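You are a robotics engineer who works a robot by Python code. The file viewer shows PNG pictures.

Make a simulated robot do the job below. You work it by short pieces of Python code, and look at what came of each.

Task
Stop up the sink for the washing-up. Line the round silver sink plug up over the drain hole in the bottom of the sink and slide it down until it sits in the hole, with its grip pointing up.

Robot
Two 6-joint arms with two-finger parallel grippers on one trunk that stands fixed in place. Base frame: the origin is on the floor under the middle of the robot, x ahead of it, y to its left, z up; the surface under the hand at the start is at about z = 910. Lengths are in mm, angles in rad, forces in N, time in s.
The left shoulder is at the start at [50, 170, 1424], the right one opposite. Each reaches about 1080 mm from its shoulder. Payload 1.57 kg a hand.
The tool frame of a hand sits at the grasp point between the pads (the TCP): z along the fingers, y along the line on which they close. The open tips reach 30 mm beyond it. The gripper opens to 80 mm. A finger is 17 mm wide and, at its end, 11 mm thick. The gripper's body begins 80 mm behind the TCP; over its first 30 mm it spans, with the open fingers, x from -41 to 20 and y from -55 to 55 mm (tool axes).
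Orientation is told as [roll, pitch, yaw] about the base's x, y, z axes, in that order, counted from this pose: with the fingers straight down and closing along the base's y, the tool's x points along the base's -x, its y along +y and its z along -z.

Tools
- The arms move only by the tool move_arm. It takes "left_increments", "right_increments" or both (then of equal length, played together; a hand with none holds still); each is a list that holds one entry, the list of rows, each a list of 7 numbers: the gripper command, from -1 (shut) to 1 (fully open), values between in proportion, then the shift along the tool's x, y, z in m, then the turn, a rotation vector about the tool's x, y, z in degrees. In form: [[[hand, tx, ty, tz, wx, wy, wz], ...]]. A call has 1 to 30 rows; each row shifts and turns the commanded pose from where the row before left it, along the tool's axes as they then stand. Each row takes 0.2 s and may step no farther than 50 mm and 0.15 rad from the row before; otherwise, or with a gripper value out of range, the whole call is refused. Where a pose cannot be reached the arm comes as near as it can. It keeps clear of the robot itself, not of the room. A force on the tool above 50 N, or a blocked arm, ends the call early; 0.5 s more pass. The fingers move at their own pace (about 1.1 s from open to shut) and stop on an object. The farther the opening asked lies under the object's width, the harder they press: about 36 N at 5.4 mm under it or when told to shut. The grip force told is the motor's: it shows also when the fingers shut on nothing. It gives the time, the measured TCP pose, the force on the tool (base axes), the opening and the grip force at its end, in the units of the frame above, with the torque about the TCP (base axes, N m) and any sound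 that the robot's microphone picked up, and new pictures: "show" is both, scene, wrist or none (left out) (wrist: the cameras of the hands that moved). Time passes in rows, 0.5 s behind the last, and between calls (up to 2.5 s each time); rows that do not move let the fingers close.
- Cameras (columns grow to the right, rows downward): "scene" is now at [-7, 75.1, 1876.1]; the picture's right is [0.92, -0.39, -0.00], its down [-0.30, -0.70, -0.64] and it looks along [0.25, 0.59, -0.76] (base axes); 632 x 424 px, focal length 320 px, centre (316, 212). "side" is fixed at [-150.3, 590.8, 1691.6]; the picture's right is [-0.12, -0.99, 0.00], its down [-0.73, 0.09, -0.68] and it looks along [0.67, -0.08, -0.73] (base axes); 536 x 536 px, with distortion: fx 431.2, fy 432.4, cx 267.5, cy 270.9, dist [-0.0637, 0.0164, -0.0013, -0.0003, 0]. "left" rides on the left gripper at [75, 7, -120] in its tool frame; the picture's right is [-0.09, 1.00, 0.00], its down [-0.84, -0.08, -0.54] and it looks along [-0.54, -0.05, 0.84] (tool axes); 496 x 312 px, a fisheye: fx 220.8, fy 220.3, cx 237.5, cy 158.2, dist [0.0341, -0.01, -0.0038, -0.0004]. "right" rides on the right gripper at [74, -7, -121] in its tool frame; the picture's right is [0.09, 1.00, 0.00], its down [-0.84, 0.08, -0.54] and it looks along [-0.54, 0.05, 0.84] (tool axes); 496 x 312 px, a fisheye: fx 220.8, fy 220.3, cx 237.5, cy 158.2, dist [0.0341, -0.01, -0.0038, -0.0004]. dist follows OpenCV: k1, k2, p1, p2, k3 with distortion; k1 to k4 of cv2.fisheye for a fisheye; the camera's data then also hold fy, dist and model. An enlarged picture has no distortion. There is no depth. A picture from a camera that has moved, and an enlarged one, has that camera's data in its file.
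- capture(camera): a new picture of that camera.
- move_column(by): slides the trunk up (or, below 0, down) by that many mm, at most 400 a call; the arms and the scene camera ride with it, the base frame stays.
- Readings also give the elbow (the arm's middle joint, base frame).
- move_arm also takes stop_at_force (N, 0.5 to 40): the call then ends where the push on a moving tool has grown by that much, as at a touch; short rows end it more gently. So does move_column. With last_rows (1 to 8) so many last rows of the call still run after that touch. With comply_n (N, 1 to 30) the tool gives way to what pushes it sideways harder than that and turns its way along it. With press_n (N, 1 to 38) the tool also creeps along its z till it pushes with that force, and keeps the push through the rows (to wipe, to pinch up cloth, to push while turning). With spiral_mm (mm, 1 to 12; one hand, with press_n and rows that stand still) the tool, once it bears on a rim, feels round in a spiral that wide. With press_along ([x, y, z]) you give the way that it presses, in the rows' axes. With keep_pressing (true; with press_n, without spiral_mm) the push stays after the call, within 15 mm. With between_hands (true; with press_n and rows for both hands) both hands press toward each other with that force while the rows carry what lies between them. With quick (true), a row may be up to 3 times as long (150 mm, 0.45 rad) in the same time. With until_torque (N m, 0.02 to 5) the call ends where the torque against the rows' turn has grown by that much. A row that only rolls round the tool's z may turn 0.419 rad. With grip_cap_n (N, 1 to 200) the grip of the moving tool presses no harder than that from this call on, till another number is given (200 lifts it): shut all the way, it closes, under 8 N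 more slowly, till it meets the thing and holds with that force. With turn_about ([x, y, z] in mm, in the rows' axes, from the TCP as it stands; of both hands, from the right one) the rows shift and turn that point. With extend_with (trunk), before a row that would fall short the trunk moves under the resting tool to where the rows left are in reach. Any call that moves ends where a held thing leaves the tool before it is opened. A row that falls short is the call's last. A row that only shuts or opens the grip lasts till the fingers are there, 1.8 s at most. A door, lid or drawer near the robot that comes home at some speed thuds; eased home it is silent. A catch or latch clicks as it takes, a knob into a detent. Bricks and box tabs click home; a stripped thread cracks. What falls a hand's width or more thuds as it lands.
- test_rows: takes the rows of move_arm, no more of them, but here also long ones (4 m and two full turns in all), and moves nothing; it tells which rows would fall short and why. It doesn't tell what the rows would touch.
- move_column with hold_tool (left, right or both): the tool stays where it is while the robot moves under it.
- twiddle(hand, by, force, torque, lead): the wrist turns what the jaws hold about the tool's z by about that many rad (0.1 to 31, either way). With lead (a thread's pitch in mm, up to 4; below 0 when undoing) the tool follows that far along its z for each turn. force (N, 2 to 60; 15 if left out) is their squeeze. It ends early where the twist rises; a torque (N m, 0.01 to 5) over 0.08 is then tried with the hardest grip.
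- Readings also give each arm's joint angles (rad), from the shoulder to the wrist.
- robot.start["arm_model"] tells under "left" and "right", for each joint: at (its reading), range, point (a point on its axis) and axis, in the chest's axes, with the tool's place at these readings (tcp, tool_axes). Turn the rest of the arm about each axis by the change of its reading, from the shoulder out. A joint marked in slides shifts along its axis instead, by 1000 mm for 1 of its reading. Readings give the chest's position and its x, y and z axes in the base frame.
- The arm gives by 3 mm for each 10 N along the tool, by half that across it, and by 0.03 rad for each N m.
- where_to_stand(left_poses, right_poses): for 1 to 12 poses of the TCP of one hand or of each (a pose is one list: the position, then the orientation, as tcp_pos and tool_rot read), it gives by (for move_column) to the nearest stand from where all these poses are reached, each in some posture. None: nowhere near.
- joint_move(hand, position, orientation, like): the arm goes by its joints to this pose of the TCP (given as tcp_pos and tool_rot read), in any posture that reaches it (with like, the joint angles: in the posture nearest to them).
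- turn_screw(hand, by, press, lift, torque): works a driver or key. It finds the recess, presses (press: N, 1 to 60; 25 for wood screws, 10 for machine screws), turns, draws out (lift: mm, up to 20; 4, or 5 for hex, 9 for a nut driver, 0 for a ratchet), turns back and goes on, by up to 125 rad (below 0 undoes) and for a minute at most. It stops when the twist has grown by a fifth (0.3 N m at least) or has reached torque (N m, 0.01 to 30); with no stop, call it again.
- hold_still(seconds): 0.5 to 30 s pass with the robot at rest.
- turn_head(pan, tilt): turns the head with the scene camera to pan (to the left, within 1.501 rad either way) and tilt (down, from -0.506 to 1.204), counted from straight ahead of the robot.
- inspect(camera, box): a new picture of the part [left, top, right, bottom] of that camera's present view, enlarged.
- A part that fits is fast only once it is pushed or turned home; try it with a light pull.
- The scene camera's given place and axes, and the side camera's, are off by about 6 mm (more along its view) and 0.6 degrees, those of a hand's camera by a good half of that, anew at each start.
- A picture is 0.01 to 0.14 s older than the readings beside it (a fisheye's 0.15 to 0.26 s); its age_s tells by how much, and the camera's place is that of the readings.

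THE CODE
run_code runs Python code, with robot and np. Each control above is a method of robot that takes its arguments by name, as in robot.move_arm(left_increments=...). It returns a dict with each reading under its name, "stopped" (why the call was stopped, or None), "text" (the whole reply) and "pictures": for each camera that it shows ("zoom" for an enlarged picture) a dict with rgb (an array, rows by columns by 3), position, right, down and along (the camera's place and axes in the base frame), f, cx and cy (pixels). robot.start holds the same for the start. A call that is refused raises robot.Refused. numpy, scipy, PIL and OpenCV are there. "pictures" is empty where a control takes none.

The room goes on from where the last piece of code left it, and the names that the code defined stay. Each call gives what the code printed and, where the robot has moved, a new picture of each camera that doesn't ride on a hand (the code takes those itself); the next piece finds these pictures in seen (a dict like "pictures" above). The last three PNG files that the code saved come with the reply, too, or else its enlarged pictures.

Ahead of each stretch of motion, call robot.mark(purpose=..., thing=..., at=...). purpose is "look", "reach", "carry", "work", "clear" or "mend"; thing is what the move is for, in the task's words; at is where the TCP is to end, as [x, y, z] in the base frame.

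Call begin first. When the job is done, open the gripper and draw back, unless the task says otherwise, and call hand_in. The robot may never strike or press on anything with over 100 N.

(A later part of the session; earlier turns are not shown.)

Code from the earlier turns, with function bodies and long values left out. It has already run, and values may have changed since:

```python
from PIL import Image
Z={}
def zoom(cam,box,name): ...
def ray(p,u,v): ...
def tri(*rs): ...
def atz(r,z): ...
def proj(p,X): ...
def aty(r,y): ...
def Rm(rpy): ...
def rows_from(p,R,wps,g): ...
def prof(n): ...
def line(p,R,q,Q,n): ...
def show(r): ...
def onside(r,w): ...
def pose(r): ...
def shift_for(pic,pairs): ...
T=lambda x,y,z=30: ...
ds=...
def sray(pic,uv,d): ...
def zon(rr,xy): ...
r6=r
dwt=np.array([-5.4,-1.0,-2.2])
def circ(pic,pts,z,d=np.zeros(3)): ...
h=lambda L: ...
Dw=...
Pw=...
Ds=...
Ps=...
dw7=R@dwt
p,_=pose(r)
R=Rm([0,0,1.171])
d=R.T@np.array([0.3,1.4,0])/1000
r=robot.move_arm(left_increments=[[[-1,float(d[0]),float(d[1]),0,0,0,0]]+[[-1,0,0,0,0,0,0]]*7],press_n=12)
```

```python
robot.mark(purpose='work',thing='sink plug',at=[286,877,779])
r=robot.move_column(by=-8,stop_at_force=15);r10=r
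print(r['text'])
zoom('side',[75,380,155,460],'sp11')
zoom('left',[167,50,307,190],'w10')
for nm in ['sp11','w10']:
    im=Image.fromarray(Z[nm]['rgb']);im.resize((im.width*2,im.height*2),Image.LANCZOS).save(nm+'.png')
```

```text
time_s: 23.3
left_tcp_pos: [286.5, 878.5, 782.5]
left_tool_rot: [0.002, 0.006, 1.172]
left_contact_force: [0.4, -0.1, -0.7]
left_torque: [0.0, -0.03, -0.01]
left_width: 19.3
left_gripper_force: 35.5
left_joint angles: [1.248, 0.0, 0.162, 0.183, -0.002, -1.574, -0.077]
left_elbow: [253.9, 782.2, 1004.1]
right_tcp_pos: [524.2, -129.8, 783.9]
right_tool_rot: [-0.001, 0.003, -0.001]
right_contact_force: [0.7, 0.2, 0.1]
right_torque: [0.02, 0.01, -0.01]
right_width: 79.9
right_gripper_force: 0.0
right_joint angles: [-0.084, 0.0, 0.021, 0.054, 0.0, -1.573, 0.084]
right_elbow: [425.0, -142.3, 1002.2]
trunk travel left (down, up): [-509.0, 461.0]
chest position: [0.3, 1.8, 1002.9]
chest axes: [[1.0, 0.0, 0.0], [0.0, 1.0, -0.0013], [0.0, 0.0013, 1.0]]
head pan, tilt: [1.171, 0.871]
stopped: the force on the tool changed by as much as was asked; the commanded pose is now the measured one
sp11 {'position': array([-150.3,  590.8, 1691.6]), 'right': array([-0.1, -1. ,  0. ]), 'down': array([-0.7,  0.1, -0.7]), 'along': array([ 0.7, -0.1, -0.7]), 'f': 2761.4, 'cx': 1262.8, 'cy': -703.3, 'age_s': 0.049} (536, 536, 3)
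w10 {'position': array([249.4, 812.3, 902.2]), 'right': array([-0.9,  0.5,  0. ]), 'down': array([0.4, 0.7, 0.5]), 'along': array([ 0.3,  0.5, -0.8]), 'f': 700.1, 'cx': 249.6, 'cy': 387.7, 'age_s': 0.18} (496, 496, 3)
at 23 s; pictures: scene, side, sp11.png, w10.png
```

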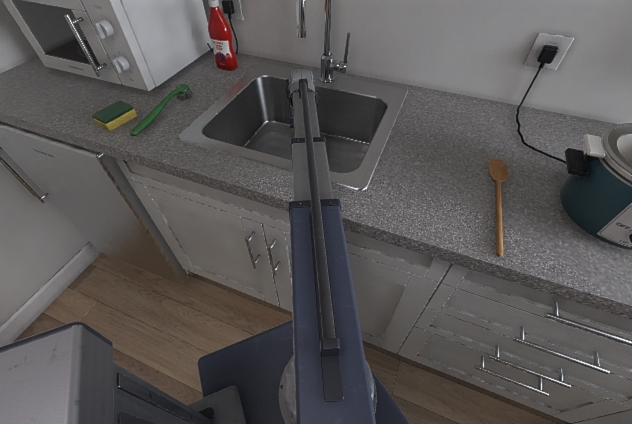

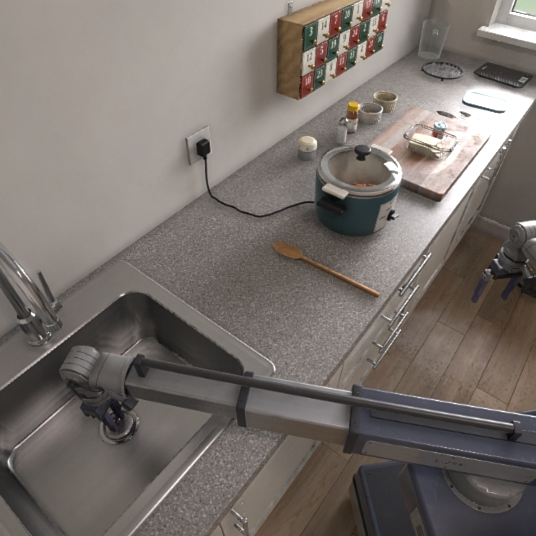

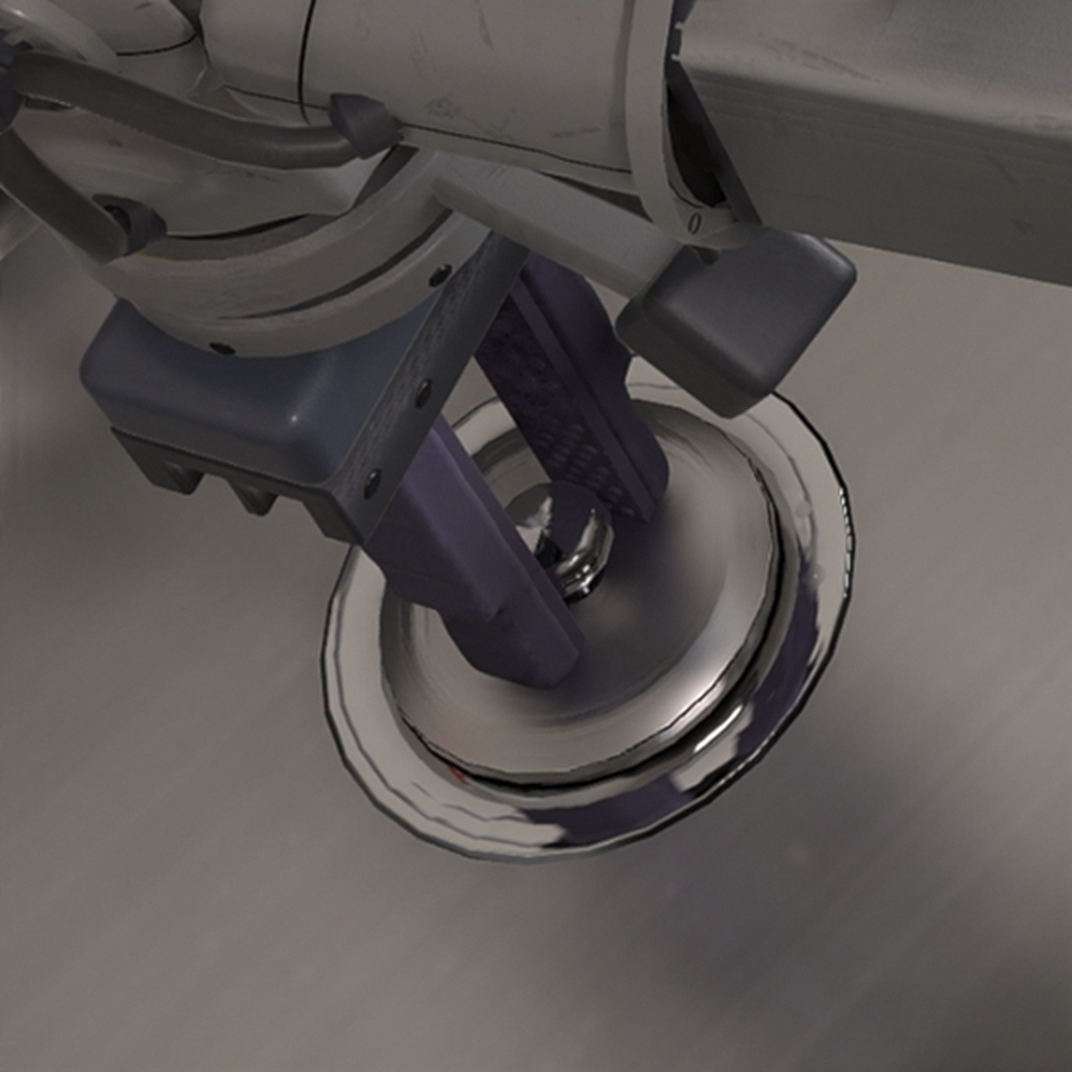

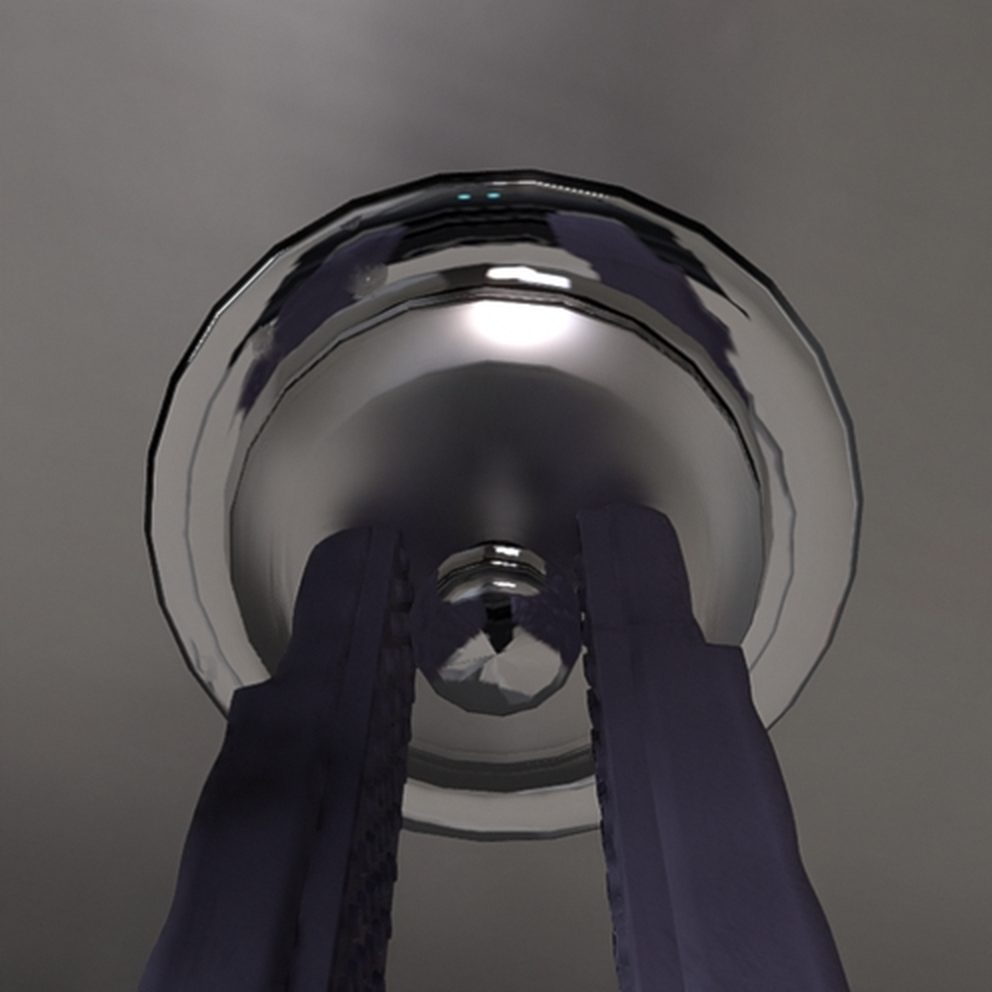

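```python
import cv2
Dw=h([(226,720),(186,668),(156,600),(144,526),(148,450),(172,374),(215,304),(277,242),(354,197),(441,173),(533,169),(624,186),(706,225),(773,280),(822,347),(852,423),(863,500),(855,572),(835,641),(798,700),(440,835),(510,841),(575,835)])
Pw=h([(265,665),(240,610),(230,540),(238,478),(263,422),(303,372),(355,331),(415,306),(485,298),(555,302),(625,322),(687,359),(730,409),(757,467),(765,528),(760,588),(742,642),(440,786),(510,793),(575,787)])
Ps=h([(388,585),(380,645),(393,700),(429,746),(480,769),(540,774),(610,758),(680,718),(734,664),(767,604),(777,540),(767,485),(734,440),(690,412),(645,400)])
p,R=pose(r);dw7=R@dwt;print(p)
for z in (744,746,748): print('plug',circ(Z['w10'],Pw,z,dw7),circ(Z['sp11'],Ps,z,ds))
for z in (738,740,742): print('drain',circ(Z['w10'],Dw,z,dw7),circ(Z['sp9'],Ds,z,ds))
# counter height from texture
def gray(pic): return cv2.cvtColor(pic['rgb'],cv2.COLOR_RGB2GRAY)
sift=cv2.SIFT_create(contrastThreshold=0.01)
def scale(a,b):
    ka,da=sift.detectAndCompute(gray(Z[a]),None);kb,db=sift.detectAndCompute(gray(Z[b]),None)
    m=[x for x,y in cv2.BFMatcher().knnMatch(da,db,k=2) if x.distance<.75*y.distance]
    def n(pic,uv): o,d=ray(pic,*uv);return d[:2]/-d[2]*1000
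    A=np.array([n(Z[a],ka[x.queryIdx].pt) for x in m]);B=np.array([n(Z[b],kb[x.trainIdx].pt) for x in m])
    M,inl=cv2.estimateAffinePartial2D(A,B,ransacReprojThreshold=2)
    return np.hypot(M[0,0],M[0,1]),int(inl.sum())
for a,b,dz in [('w4','w4a',45),('w2','w3',41),('w1','w3',249),('w1','w4a',249)]:
    s,n=scale(a,b);print(a,b,s,n,'cam above counter at grasp',dz/(s-1))
# levels of the drain's rings (w6 against side)
R6=pose(r6)[1];d6=R6@dwt
Bw=h([(360,338),(425,308),(500,297),(575,303),(648,330),(703,377),(728,440),(724,510),(693,575),(635,630),(565,668),(485,684)])
Bs=h([(144,690),(155,640),(185,598),(230,567),(285,555),(335,567),(372,597),(386,645),(375,700),(340,748),(290,780),(235,790),(185,773),(155,740)])
Iw=h([(390,412),(440,385),(495,378),(550,384),(600,405),(635,443),(647,490),(635,542),(603,587),(555,622),(500,638)])
Is=h([(184,675),(195,635),(225,603),(270,589),(315,598),(341,630),(340,675),(315,715),(275,739),(230,738),(196,715)])
Dw6=[(166,113),(200,101),(250,94),(300,98),(347,111),(388,135),(416,167),(428,215),(420,262),(398,297),(365,330),(322,358),(275,376)]
Ds6=[(42,350),(50,322),(68,291),(97,267),(130,253),(160,251),(190,261),(212,283),(222,315),(216,345),(198,378),(170,404),(140,418),(105,421),(72,410),(50,385)]
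for nm,a,b in [('outer',Dw6,Ds6),('black',Bw,Bs),('inner',Iw,Is)]:
    for z in (738,740,742,744): print(nm,circ(Z['w6'],a,z,d6),circ(Z['sp7'],b,z,ds))
```

```text
[286.5 878.5 782.5]
plug [286.3 880.2  33.2 744.    0.3] [289.1 876.7  33.8 744.    0.3]
plug [285.9 879.4  32.8 746.    0.3] [288.2 876.1  33.7 746.    0.3]
plug [285.4 878.6  32.4 748.    0.3] [287.3 875.5  33.6 748.    0.3]
drain [285.8 880.6  45.6 738.    0.2] [288.3 876.1  45.8 738.    0.2]
drain [285.4 879.8  45.  740.    0.1] [287.4 875.5  45.7 740.    0.2]
drain [285.  879.1  44.5 742.    0.1] [286.5 874.9  45.6 742.    0.2]
w4 w4a 1.2689980563972307 228 cam above counter at grasp 167.28745405337904
w2 w3 1.2413286266270573 301 cam above counter at grasp 169.89281616954742
w1 w3 2.457758339515838 248 cam above counter at grasp 170.8102044421847
w1 w4a 2.457743473942688 292 cam above counter at grasp 170.81194630667204
outer [287.2 880.5  45.2 738.    0.3] [288.6 876.2  45.5 738.    0.3]
outer [287.  878.7  44.8 740.    0.3] [287.7 875.6  45.5 740.    0.3]
outer [286.8 876.8  44.3 742.    0.3] [286.8 875.   45.4 742.    0.3]
outer [286.6 875.   43.9 744.    0.3] [285.9 874.4  45.3 744.    0.3]
black [286.7 880.9  30.6 738.    0.3] [288.  876.2  31.2 738.    0.6]
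black [286.5 879.1  30.3 740.    0.3] [287.1 875.6  31.2 740.    0.6]
black [286.4 877.3  30.  742.    0.3] [286.1 875.   31.1 742.    0.6]
black [286.2 875.5  29.7 744.    0.3] [285.2 874.4  31.1 744.    0.6]
inner [287.4 882.6  20.9 738.    0.3] [289.6 876.6  20.7 738.    0.6]
inner [287.2 880.8  20.7 740.    0.3] [288.7 876.   20.6 740.    0.6]
inner [287.  878.9  20.5 742.    0.3] [287.8 875.4  20.6 742.    0.6]
inner [286.8 877.1  20.3 744.    0.3] [286.8 874.8  20.6 744.    0.6]
at 23 s; pictures: none, as the robot has not moved
```

```python
robot.mark(purpose='clear',thing='sink plug',at=[286,878,820])
r=robot.move_arm(left_increments=[[[0.2,0,0,0,0,0,0]]]);show(r)
zoom('left',[167,50,307,190],'w11')
r=robot.move_column(by=38);show(r);r12=r
zoom('side',[85,392,152,459],'sp12')
zoom('left',[177,50,297,170],'w12')
for nm in ['w11','sp12','w12']:
    im=Image.fromarray(Z[nm]['rgb']);im.resize((im.width*2,im.height*2),Image.LANCZOS).save(nm+'.png')
```

```text
{'stopped': None, 'time_s': 24.5, 'left_tcp_pos': [286.9, 876.0, 782.9], 'left_tool_rot': [0.002, 0.006, 1.172], 'left_contact_force': [-0.1, 0.0, -0.3], 'left_torque': [-0.01, 0.02, 0.01], 'left_width': 48.3, 'left_gripper_force': 0.0, 'left_joint angles': [1.248, 0.0, 0.162, 0.183, 0.0, -1.576, -0.075], 'right_tcp_pos': [524.0, -130.2, 784.0], 'right_contact_force': [0.0, 0.2, 0.8], 'chest position': [0.2, 1.5, 1003.0]}
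w11 {'position': array([249.6, 810.8, 903.2]), 'right': array([-0.9,  0.5, -0. ]), 'down': array([0.4, 0.7, 0.5]), 'along': array([ 0.3,  0.5, -0.8]), 'f': 700.1, 'cx': 249.6, 'cy': 387.7, 'age_s': 0.168} (496, 496, 3)
{'stopped': None, 'time_s': 25.6, 'left_tcp_pos': [286.2, 877.1, 820.1], 'left_tool_rot': [0.002, 0.006, 1.172], 'left_contact_force': [-0.2, -0.8, -1.1], 'left_torque': [-0.01, 0.02, 0.03], 'left_width': 48.3, 'left_gripper_force': 0.0, 'left_joint angles': [1.248, 0.0, 0.162, 0.183, 0.0, -1.576, -0.077], 'right_tcp_pos': [524.3, -128.6, 822.0], 'right_contact_force': [-0.8, 0.5, -0.1], 'chest position': [-0.9, 0.2, 1041.3]}
sp12 {'position': array([-150.3,  590.8, 1691.6]), 'right': array([-0.1, -1. ,  0. ]), 'down': array([-0.7,  0.1, -0.7]), 'along': array([ 0.7, -0.1, -0.7]), 'f': 3293.2, 'cx': 1426.1, 'cy': -932.4, 'age_s': 0.045} (536, 536, 3)
w12 {'position': array([249.4, 811.6, 942. ]), 'right': array([-0.9,  0.5, -0. ]), 'down': array([0.4, 0.7, 0.5]), 'along': array([ 0.3,  0.5, -0.8]), 'f': 824.1, 'cx': 250.2, 'cy': 449.5, 'age_s': 0.175} (496, 496, 3)
at 26 s; pictures: scene, side, w11.png, sp12.png, w12.png
```

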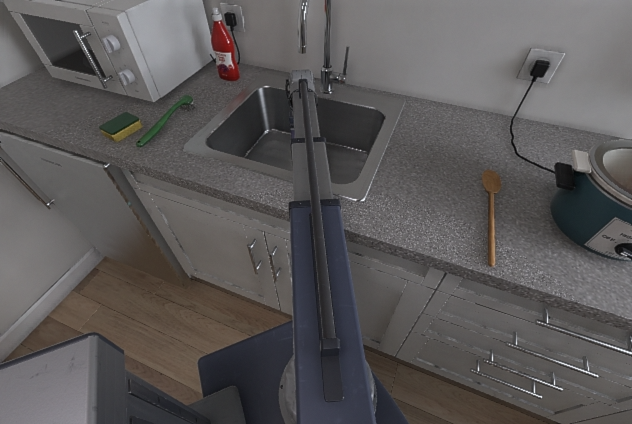

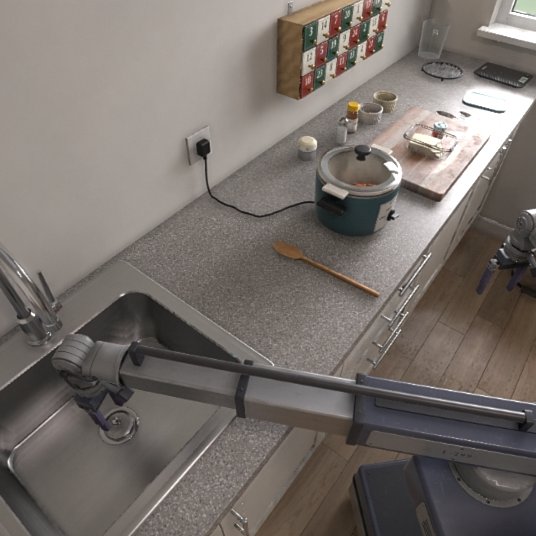

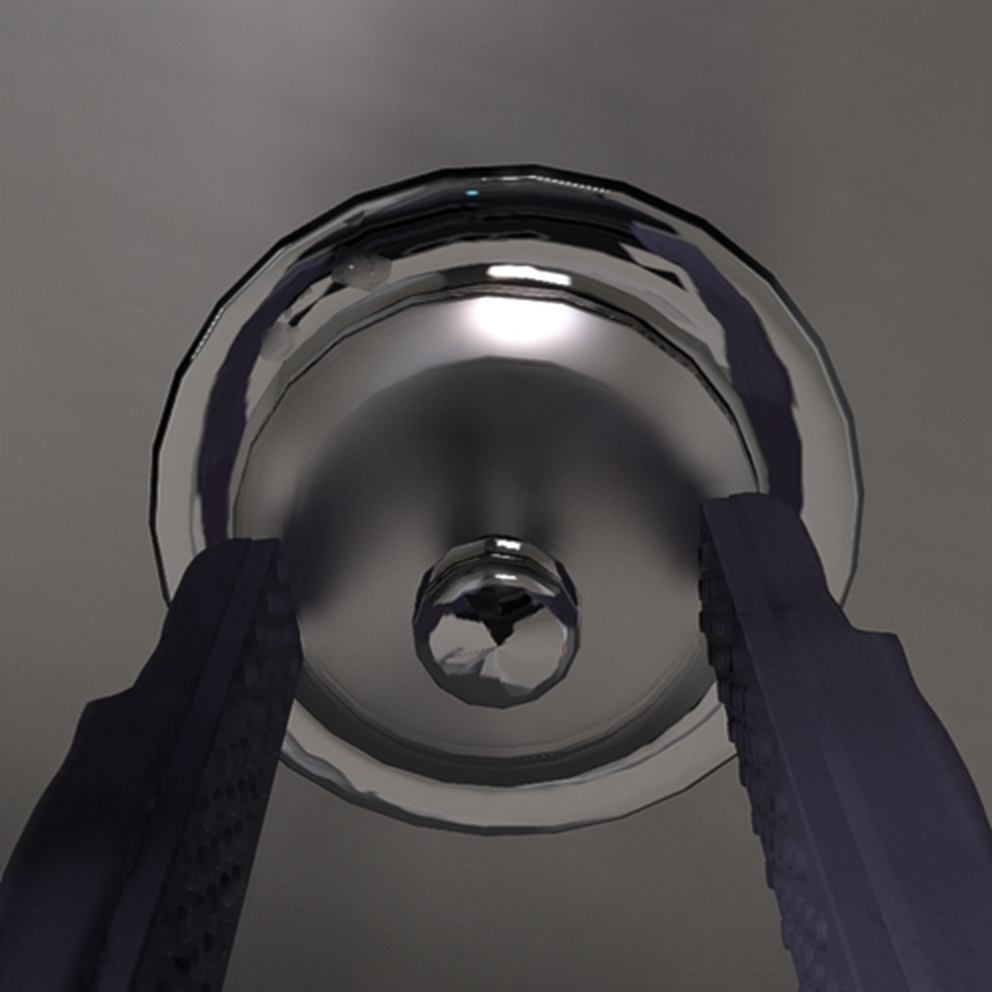

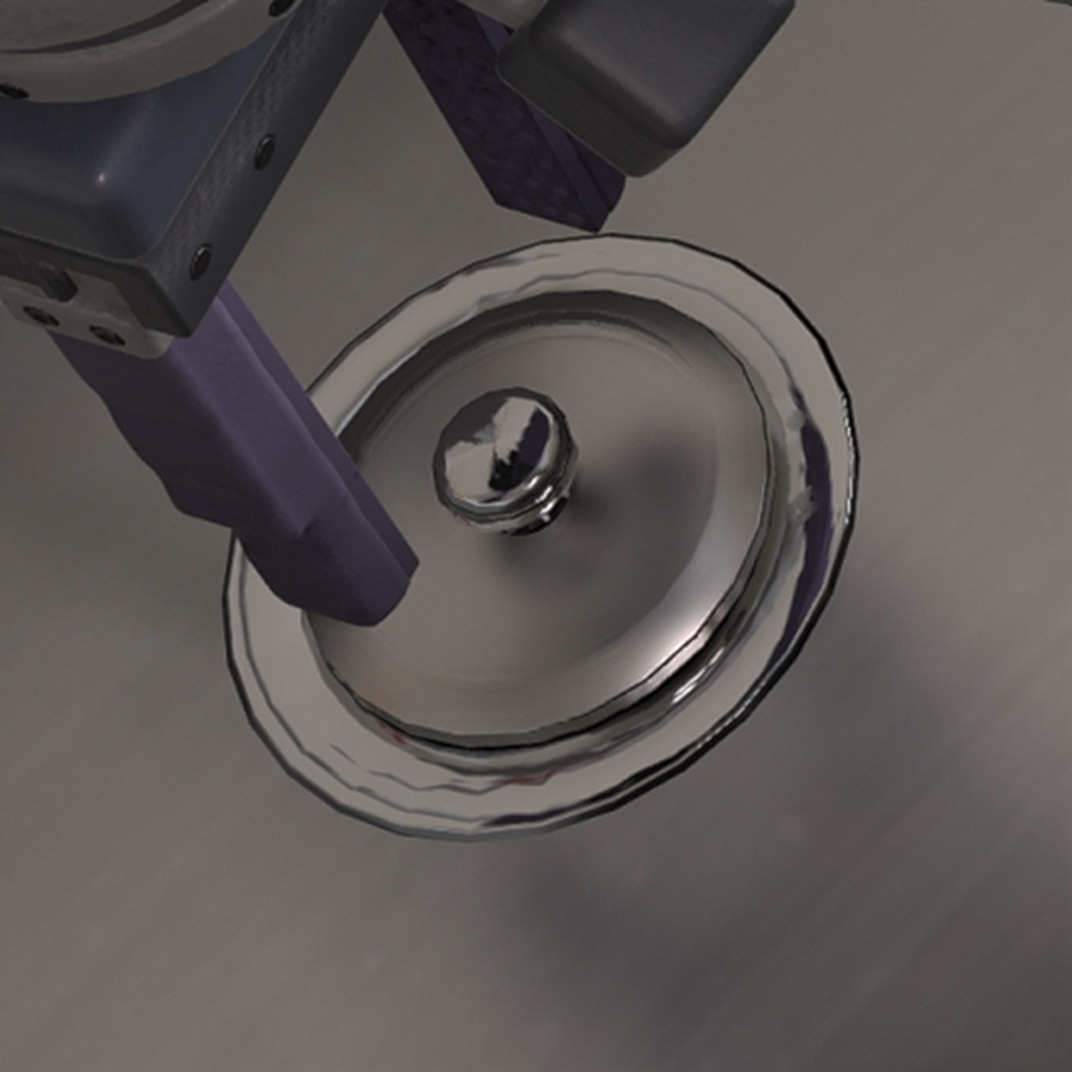

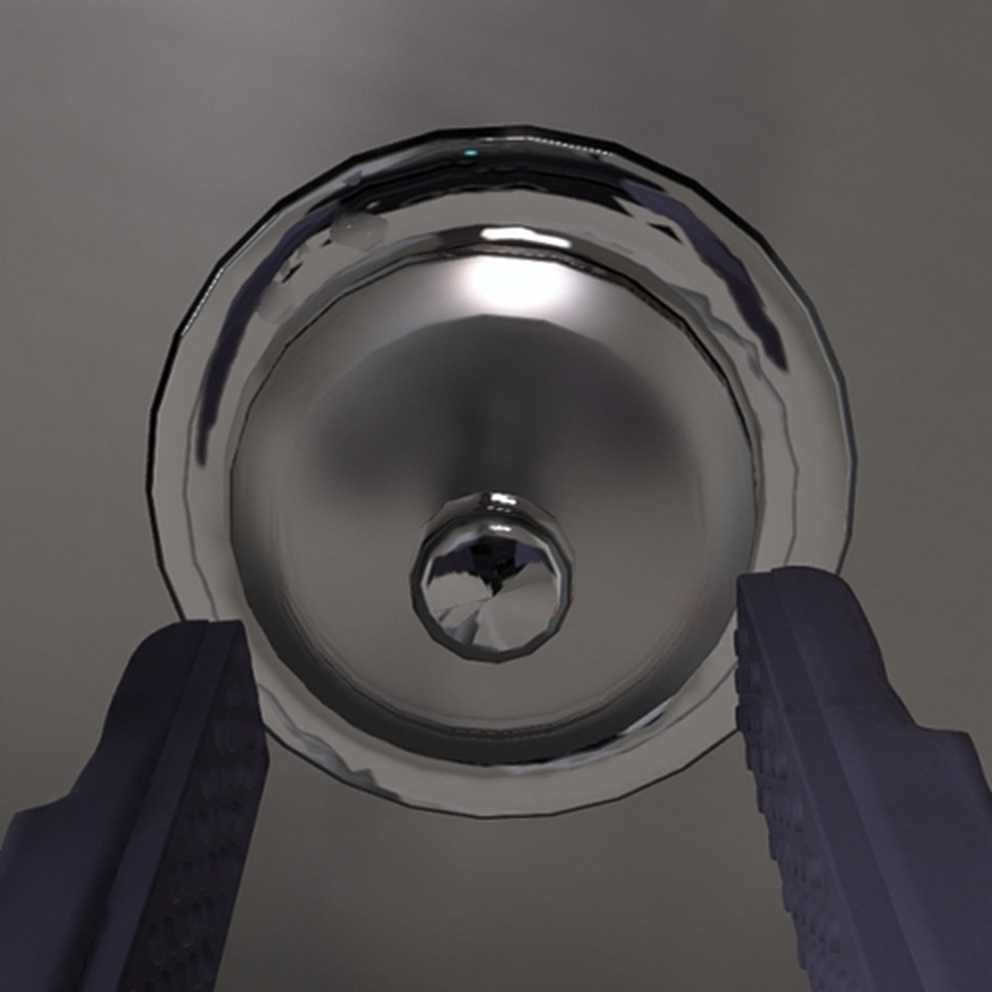

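```python
Dw=h([(184,617),(158,562),(147,490),(152,411),(176,333),(218,261),(280,197),(357,154),(440,131),(528,126),(616,143),(697,181),(765,238),(816,305),(846,380),(857,458),(850,535),(300,757),(390,802),(470,817),(548,816),(620,800),(688,767)])
Pw=h([(238,590),(230,520),(236,455),(256,395),(290,345),(340,298),(405,266),(480,254),(555,261),(625,285),(685,328),(728,387),(752,455),(757,520),(300,700),(360,742),(425,762),(490,767),(560,760),(630,735),(700,678)])
Ds=h([(233,530),(222,600),(229,675),(260,742),(315,797),(392,833),(475,841),(570,826),(665,784),(748,718),(814,635),(851,545),(860,460),(842,378),(801,310),(740,262),(668,238),(590,235),(505,254),(420,292),(345,350)])
Ps=h([(305,620),(324,667),(368,712),(428,738),(500,738),(575,722),(655,677),(720,612),(762,540),(775,465),(762,398),(722,340),(665,304),(600,291),(530,295),(460,322),(400,367),(350,420)])
p,R=pose(r);dw7=R@dwt
for z in (743,744.5,746): print('plug',circ(Z['w12'],Pw,z,dw7),circ(Z['sp12'],Ps,z,ds))
print('drain',circ(Z['w12'],Dw,740,dw7),circ(Z['sp12'],Ds,740,ds))
for z in (765,767,769): print('knob',atz(sray(Z['w12'],(493/2,596/2),dw7),z),atz(sray(Z['sp12'],(497/2,447/2),ds),z))
```

```text
plug [287.9 880.4  33.8 743.    0.4] [289.  876.1  34.  743.    0.3]
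plug [287.6 879.9  33.6 744.5   0.4] [288.3 875.6  33.9 744.5   0.3]
plug [287.3 879.5  33.3 746.    0.4] [287.6 875.2  33.9 746.    0.3]
drain [285.9 879.2  45.1 740.    0.2] [287.4 875.6  45.6 740.    0.2]
knob [287.5 879.9 765. ] [289.1 876.1 765. ]
knob [287.1 879.2 767. ] [288.1 875.5 767. ]
knob [286.7 878.5 769. ] [287.2 874.9 769. ]
at 26 s; pictures: none, as the robot has not moved
```

```python
p,_=pose(r);R=Rm([0,0,1.171])
C=np.array([318,757,p[2]])
L=rows_from(p,R,line(p,R,C,R,6),1)
print(robot.test_rows(left_increments=[L])['text'])
robot.mark(purpose='clear',thing='sink plug',at=[318,757,1020])
r=robot.move_arm(left_increments=[L]);show(r)
if r['stopped'] is None and np.linalg.norm(np.array(r['left_tcp_pos'])[:2]-C[:2])<6:
    r=robot.move_column(by=200);show(r)
zoom('side',[80,385,160,465],'f1')
sc=robot.capture(camera='scene')['pictures']['scene'];u,v=proj(sc,[288,877,742])
zoom('scene',[int(u-30),int(v-20),int(u+30),int(v+20)],'f2')
wl=robot.capture(camera='left')['pictures']['left'];Image.fromarray(wl['rgb']).resize((992,624),Image.LANCZOS).save('left.png')
```

```text
every row is in reach
{'stopped': None, 'time_s': 27.4, 'left_tcp_pos': [318.3, 757.6, 821.2], 'left_tool_rot': [0.0, 0.006, 1.174], 'left_contact_force': [0.0, -0.9, -0.9], 'left_torque': [0.0, 0.02, -0.01], 'left_width': 79.8, 'left_gripper_force': 0.1, 'left_joint angles': [1.141, 0.0, 0.113, 0.133, 0.0, -1.576, 0.03], 'right_tcp_pos': [524.4, -128.8, 821.6], 'right_contact_force': [0.4, 0.7, 0.6], 'chest position': [-0.8, 0.0, 1040.9]}
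{'stopped': None, 'time_s': 30.3, 'left_tcp_pos': [318.2, 758.1, 1020.8], 'left_tool_rot': [-0.001, 0.006, 1.17], 'left_contact_force': [-0.4, 0.7, -0.5], 'left_torque': [-0.02, 0.02, 0.01], 'left_width': 79.8, 'left_gripper_force': 0.0, 'left_joint angles': [1.141, 0.0, 0.113, 0.133, 0.0, -1.576, 0.03], 'right_tcp_pos': [524.7, -129.8, 1020.3], 'right_contact_force': [-0.5, -0.3, -0.1], 'chest position': [-0.6, 2.3, 1241.9]}
f1 {'position': array([-150.3,  590.8, 1691.6]), 'right': array([-0.1, -1. ,  0. ]), 'down': array([-0.7,  0.1, -0.7]), 'along': array([ 0.7, -0.1, -0.7]), 'f': 2758.6, 'cx': 1229.3, 'cy': -734.8, 'age_s': 0.045} (536, 536, 3)
f2 {'position': array([  -8.5,   76. , 1694. ]), 'right': array([ 0.9, -0.4,  0. ]), 'down': array([-0.3, -0.7, -0.6]), 'along': array([ 0.3,  0.6, -0.8]), 'f': 3365.0, 'cx': 421.3, 'cy': 317.3, 'age_s': 0.048} (424, 632, 3)
at 30 s; pictures: scene, side, f1.png, f2.png, left.png
```

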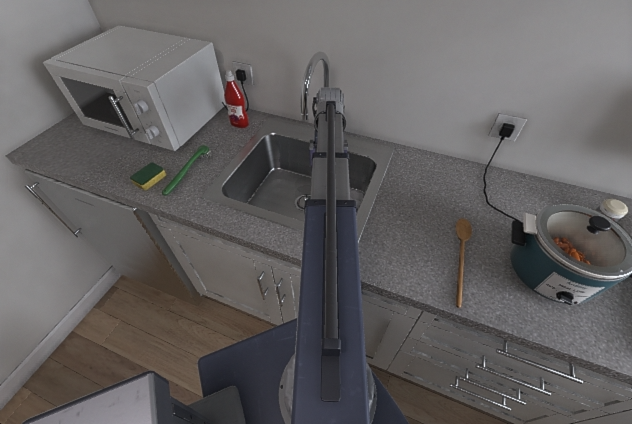

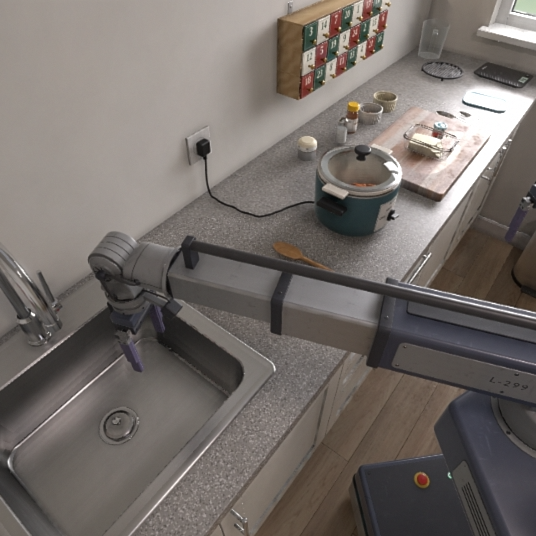

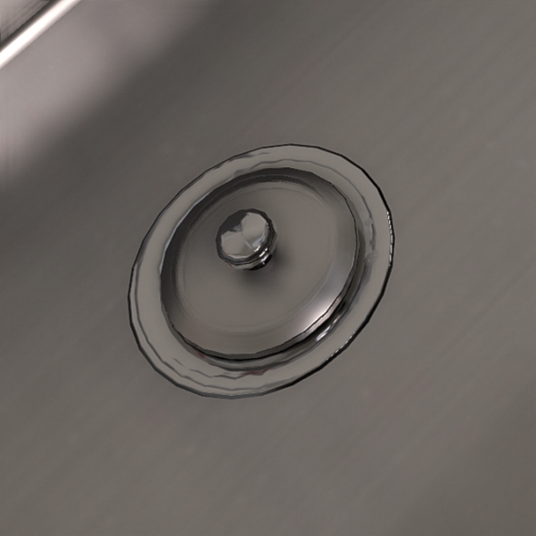

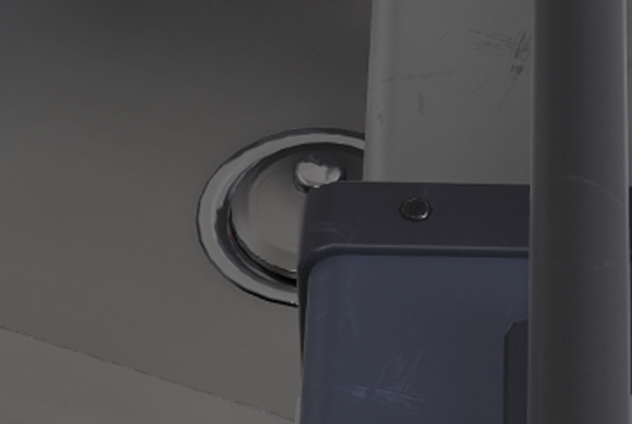

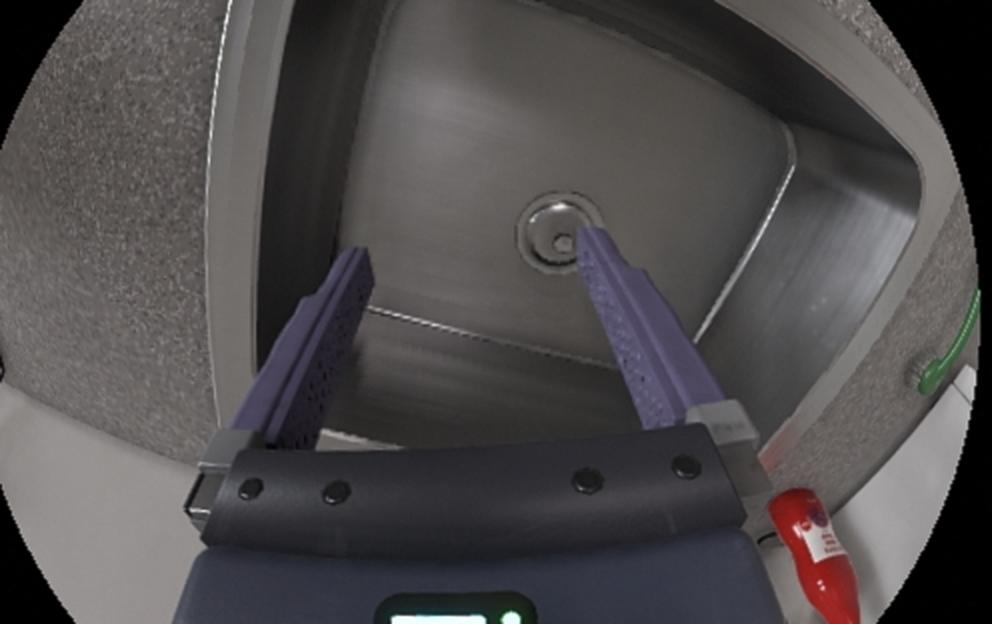

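Request:
hand_in()

```text
Handed in.
```

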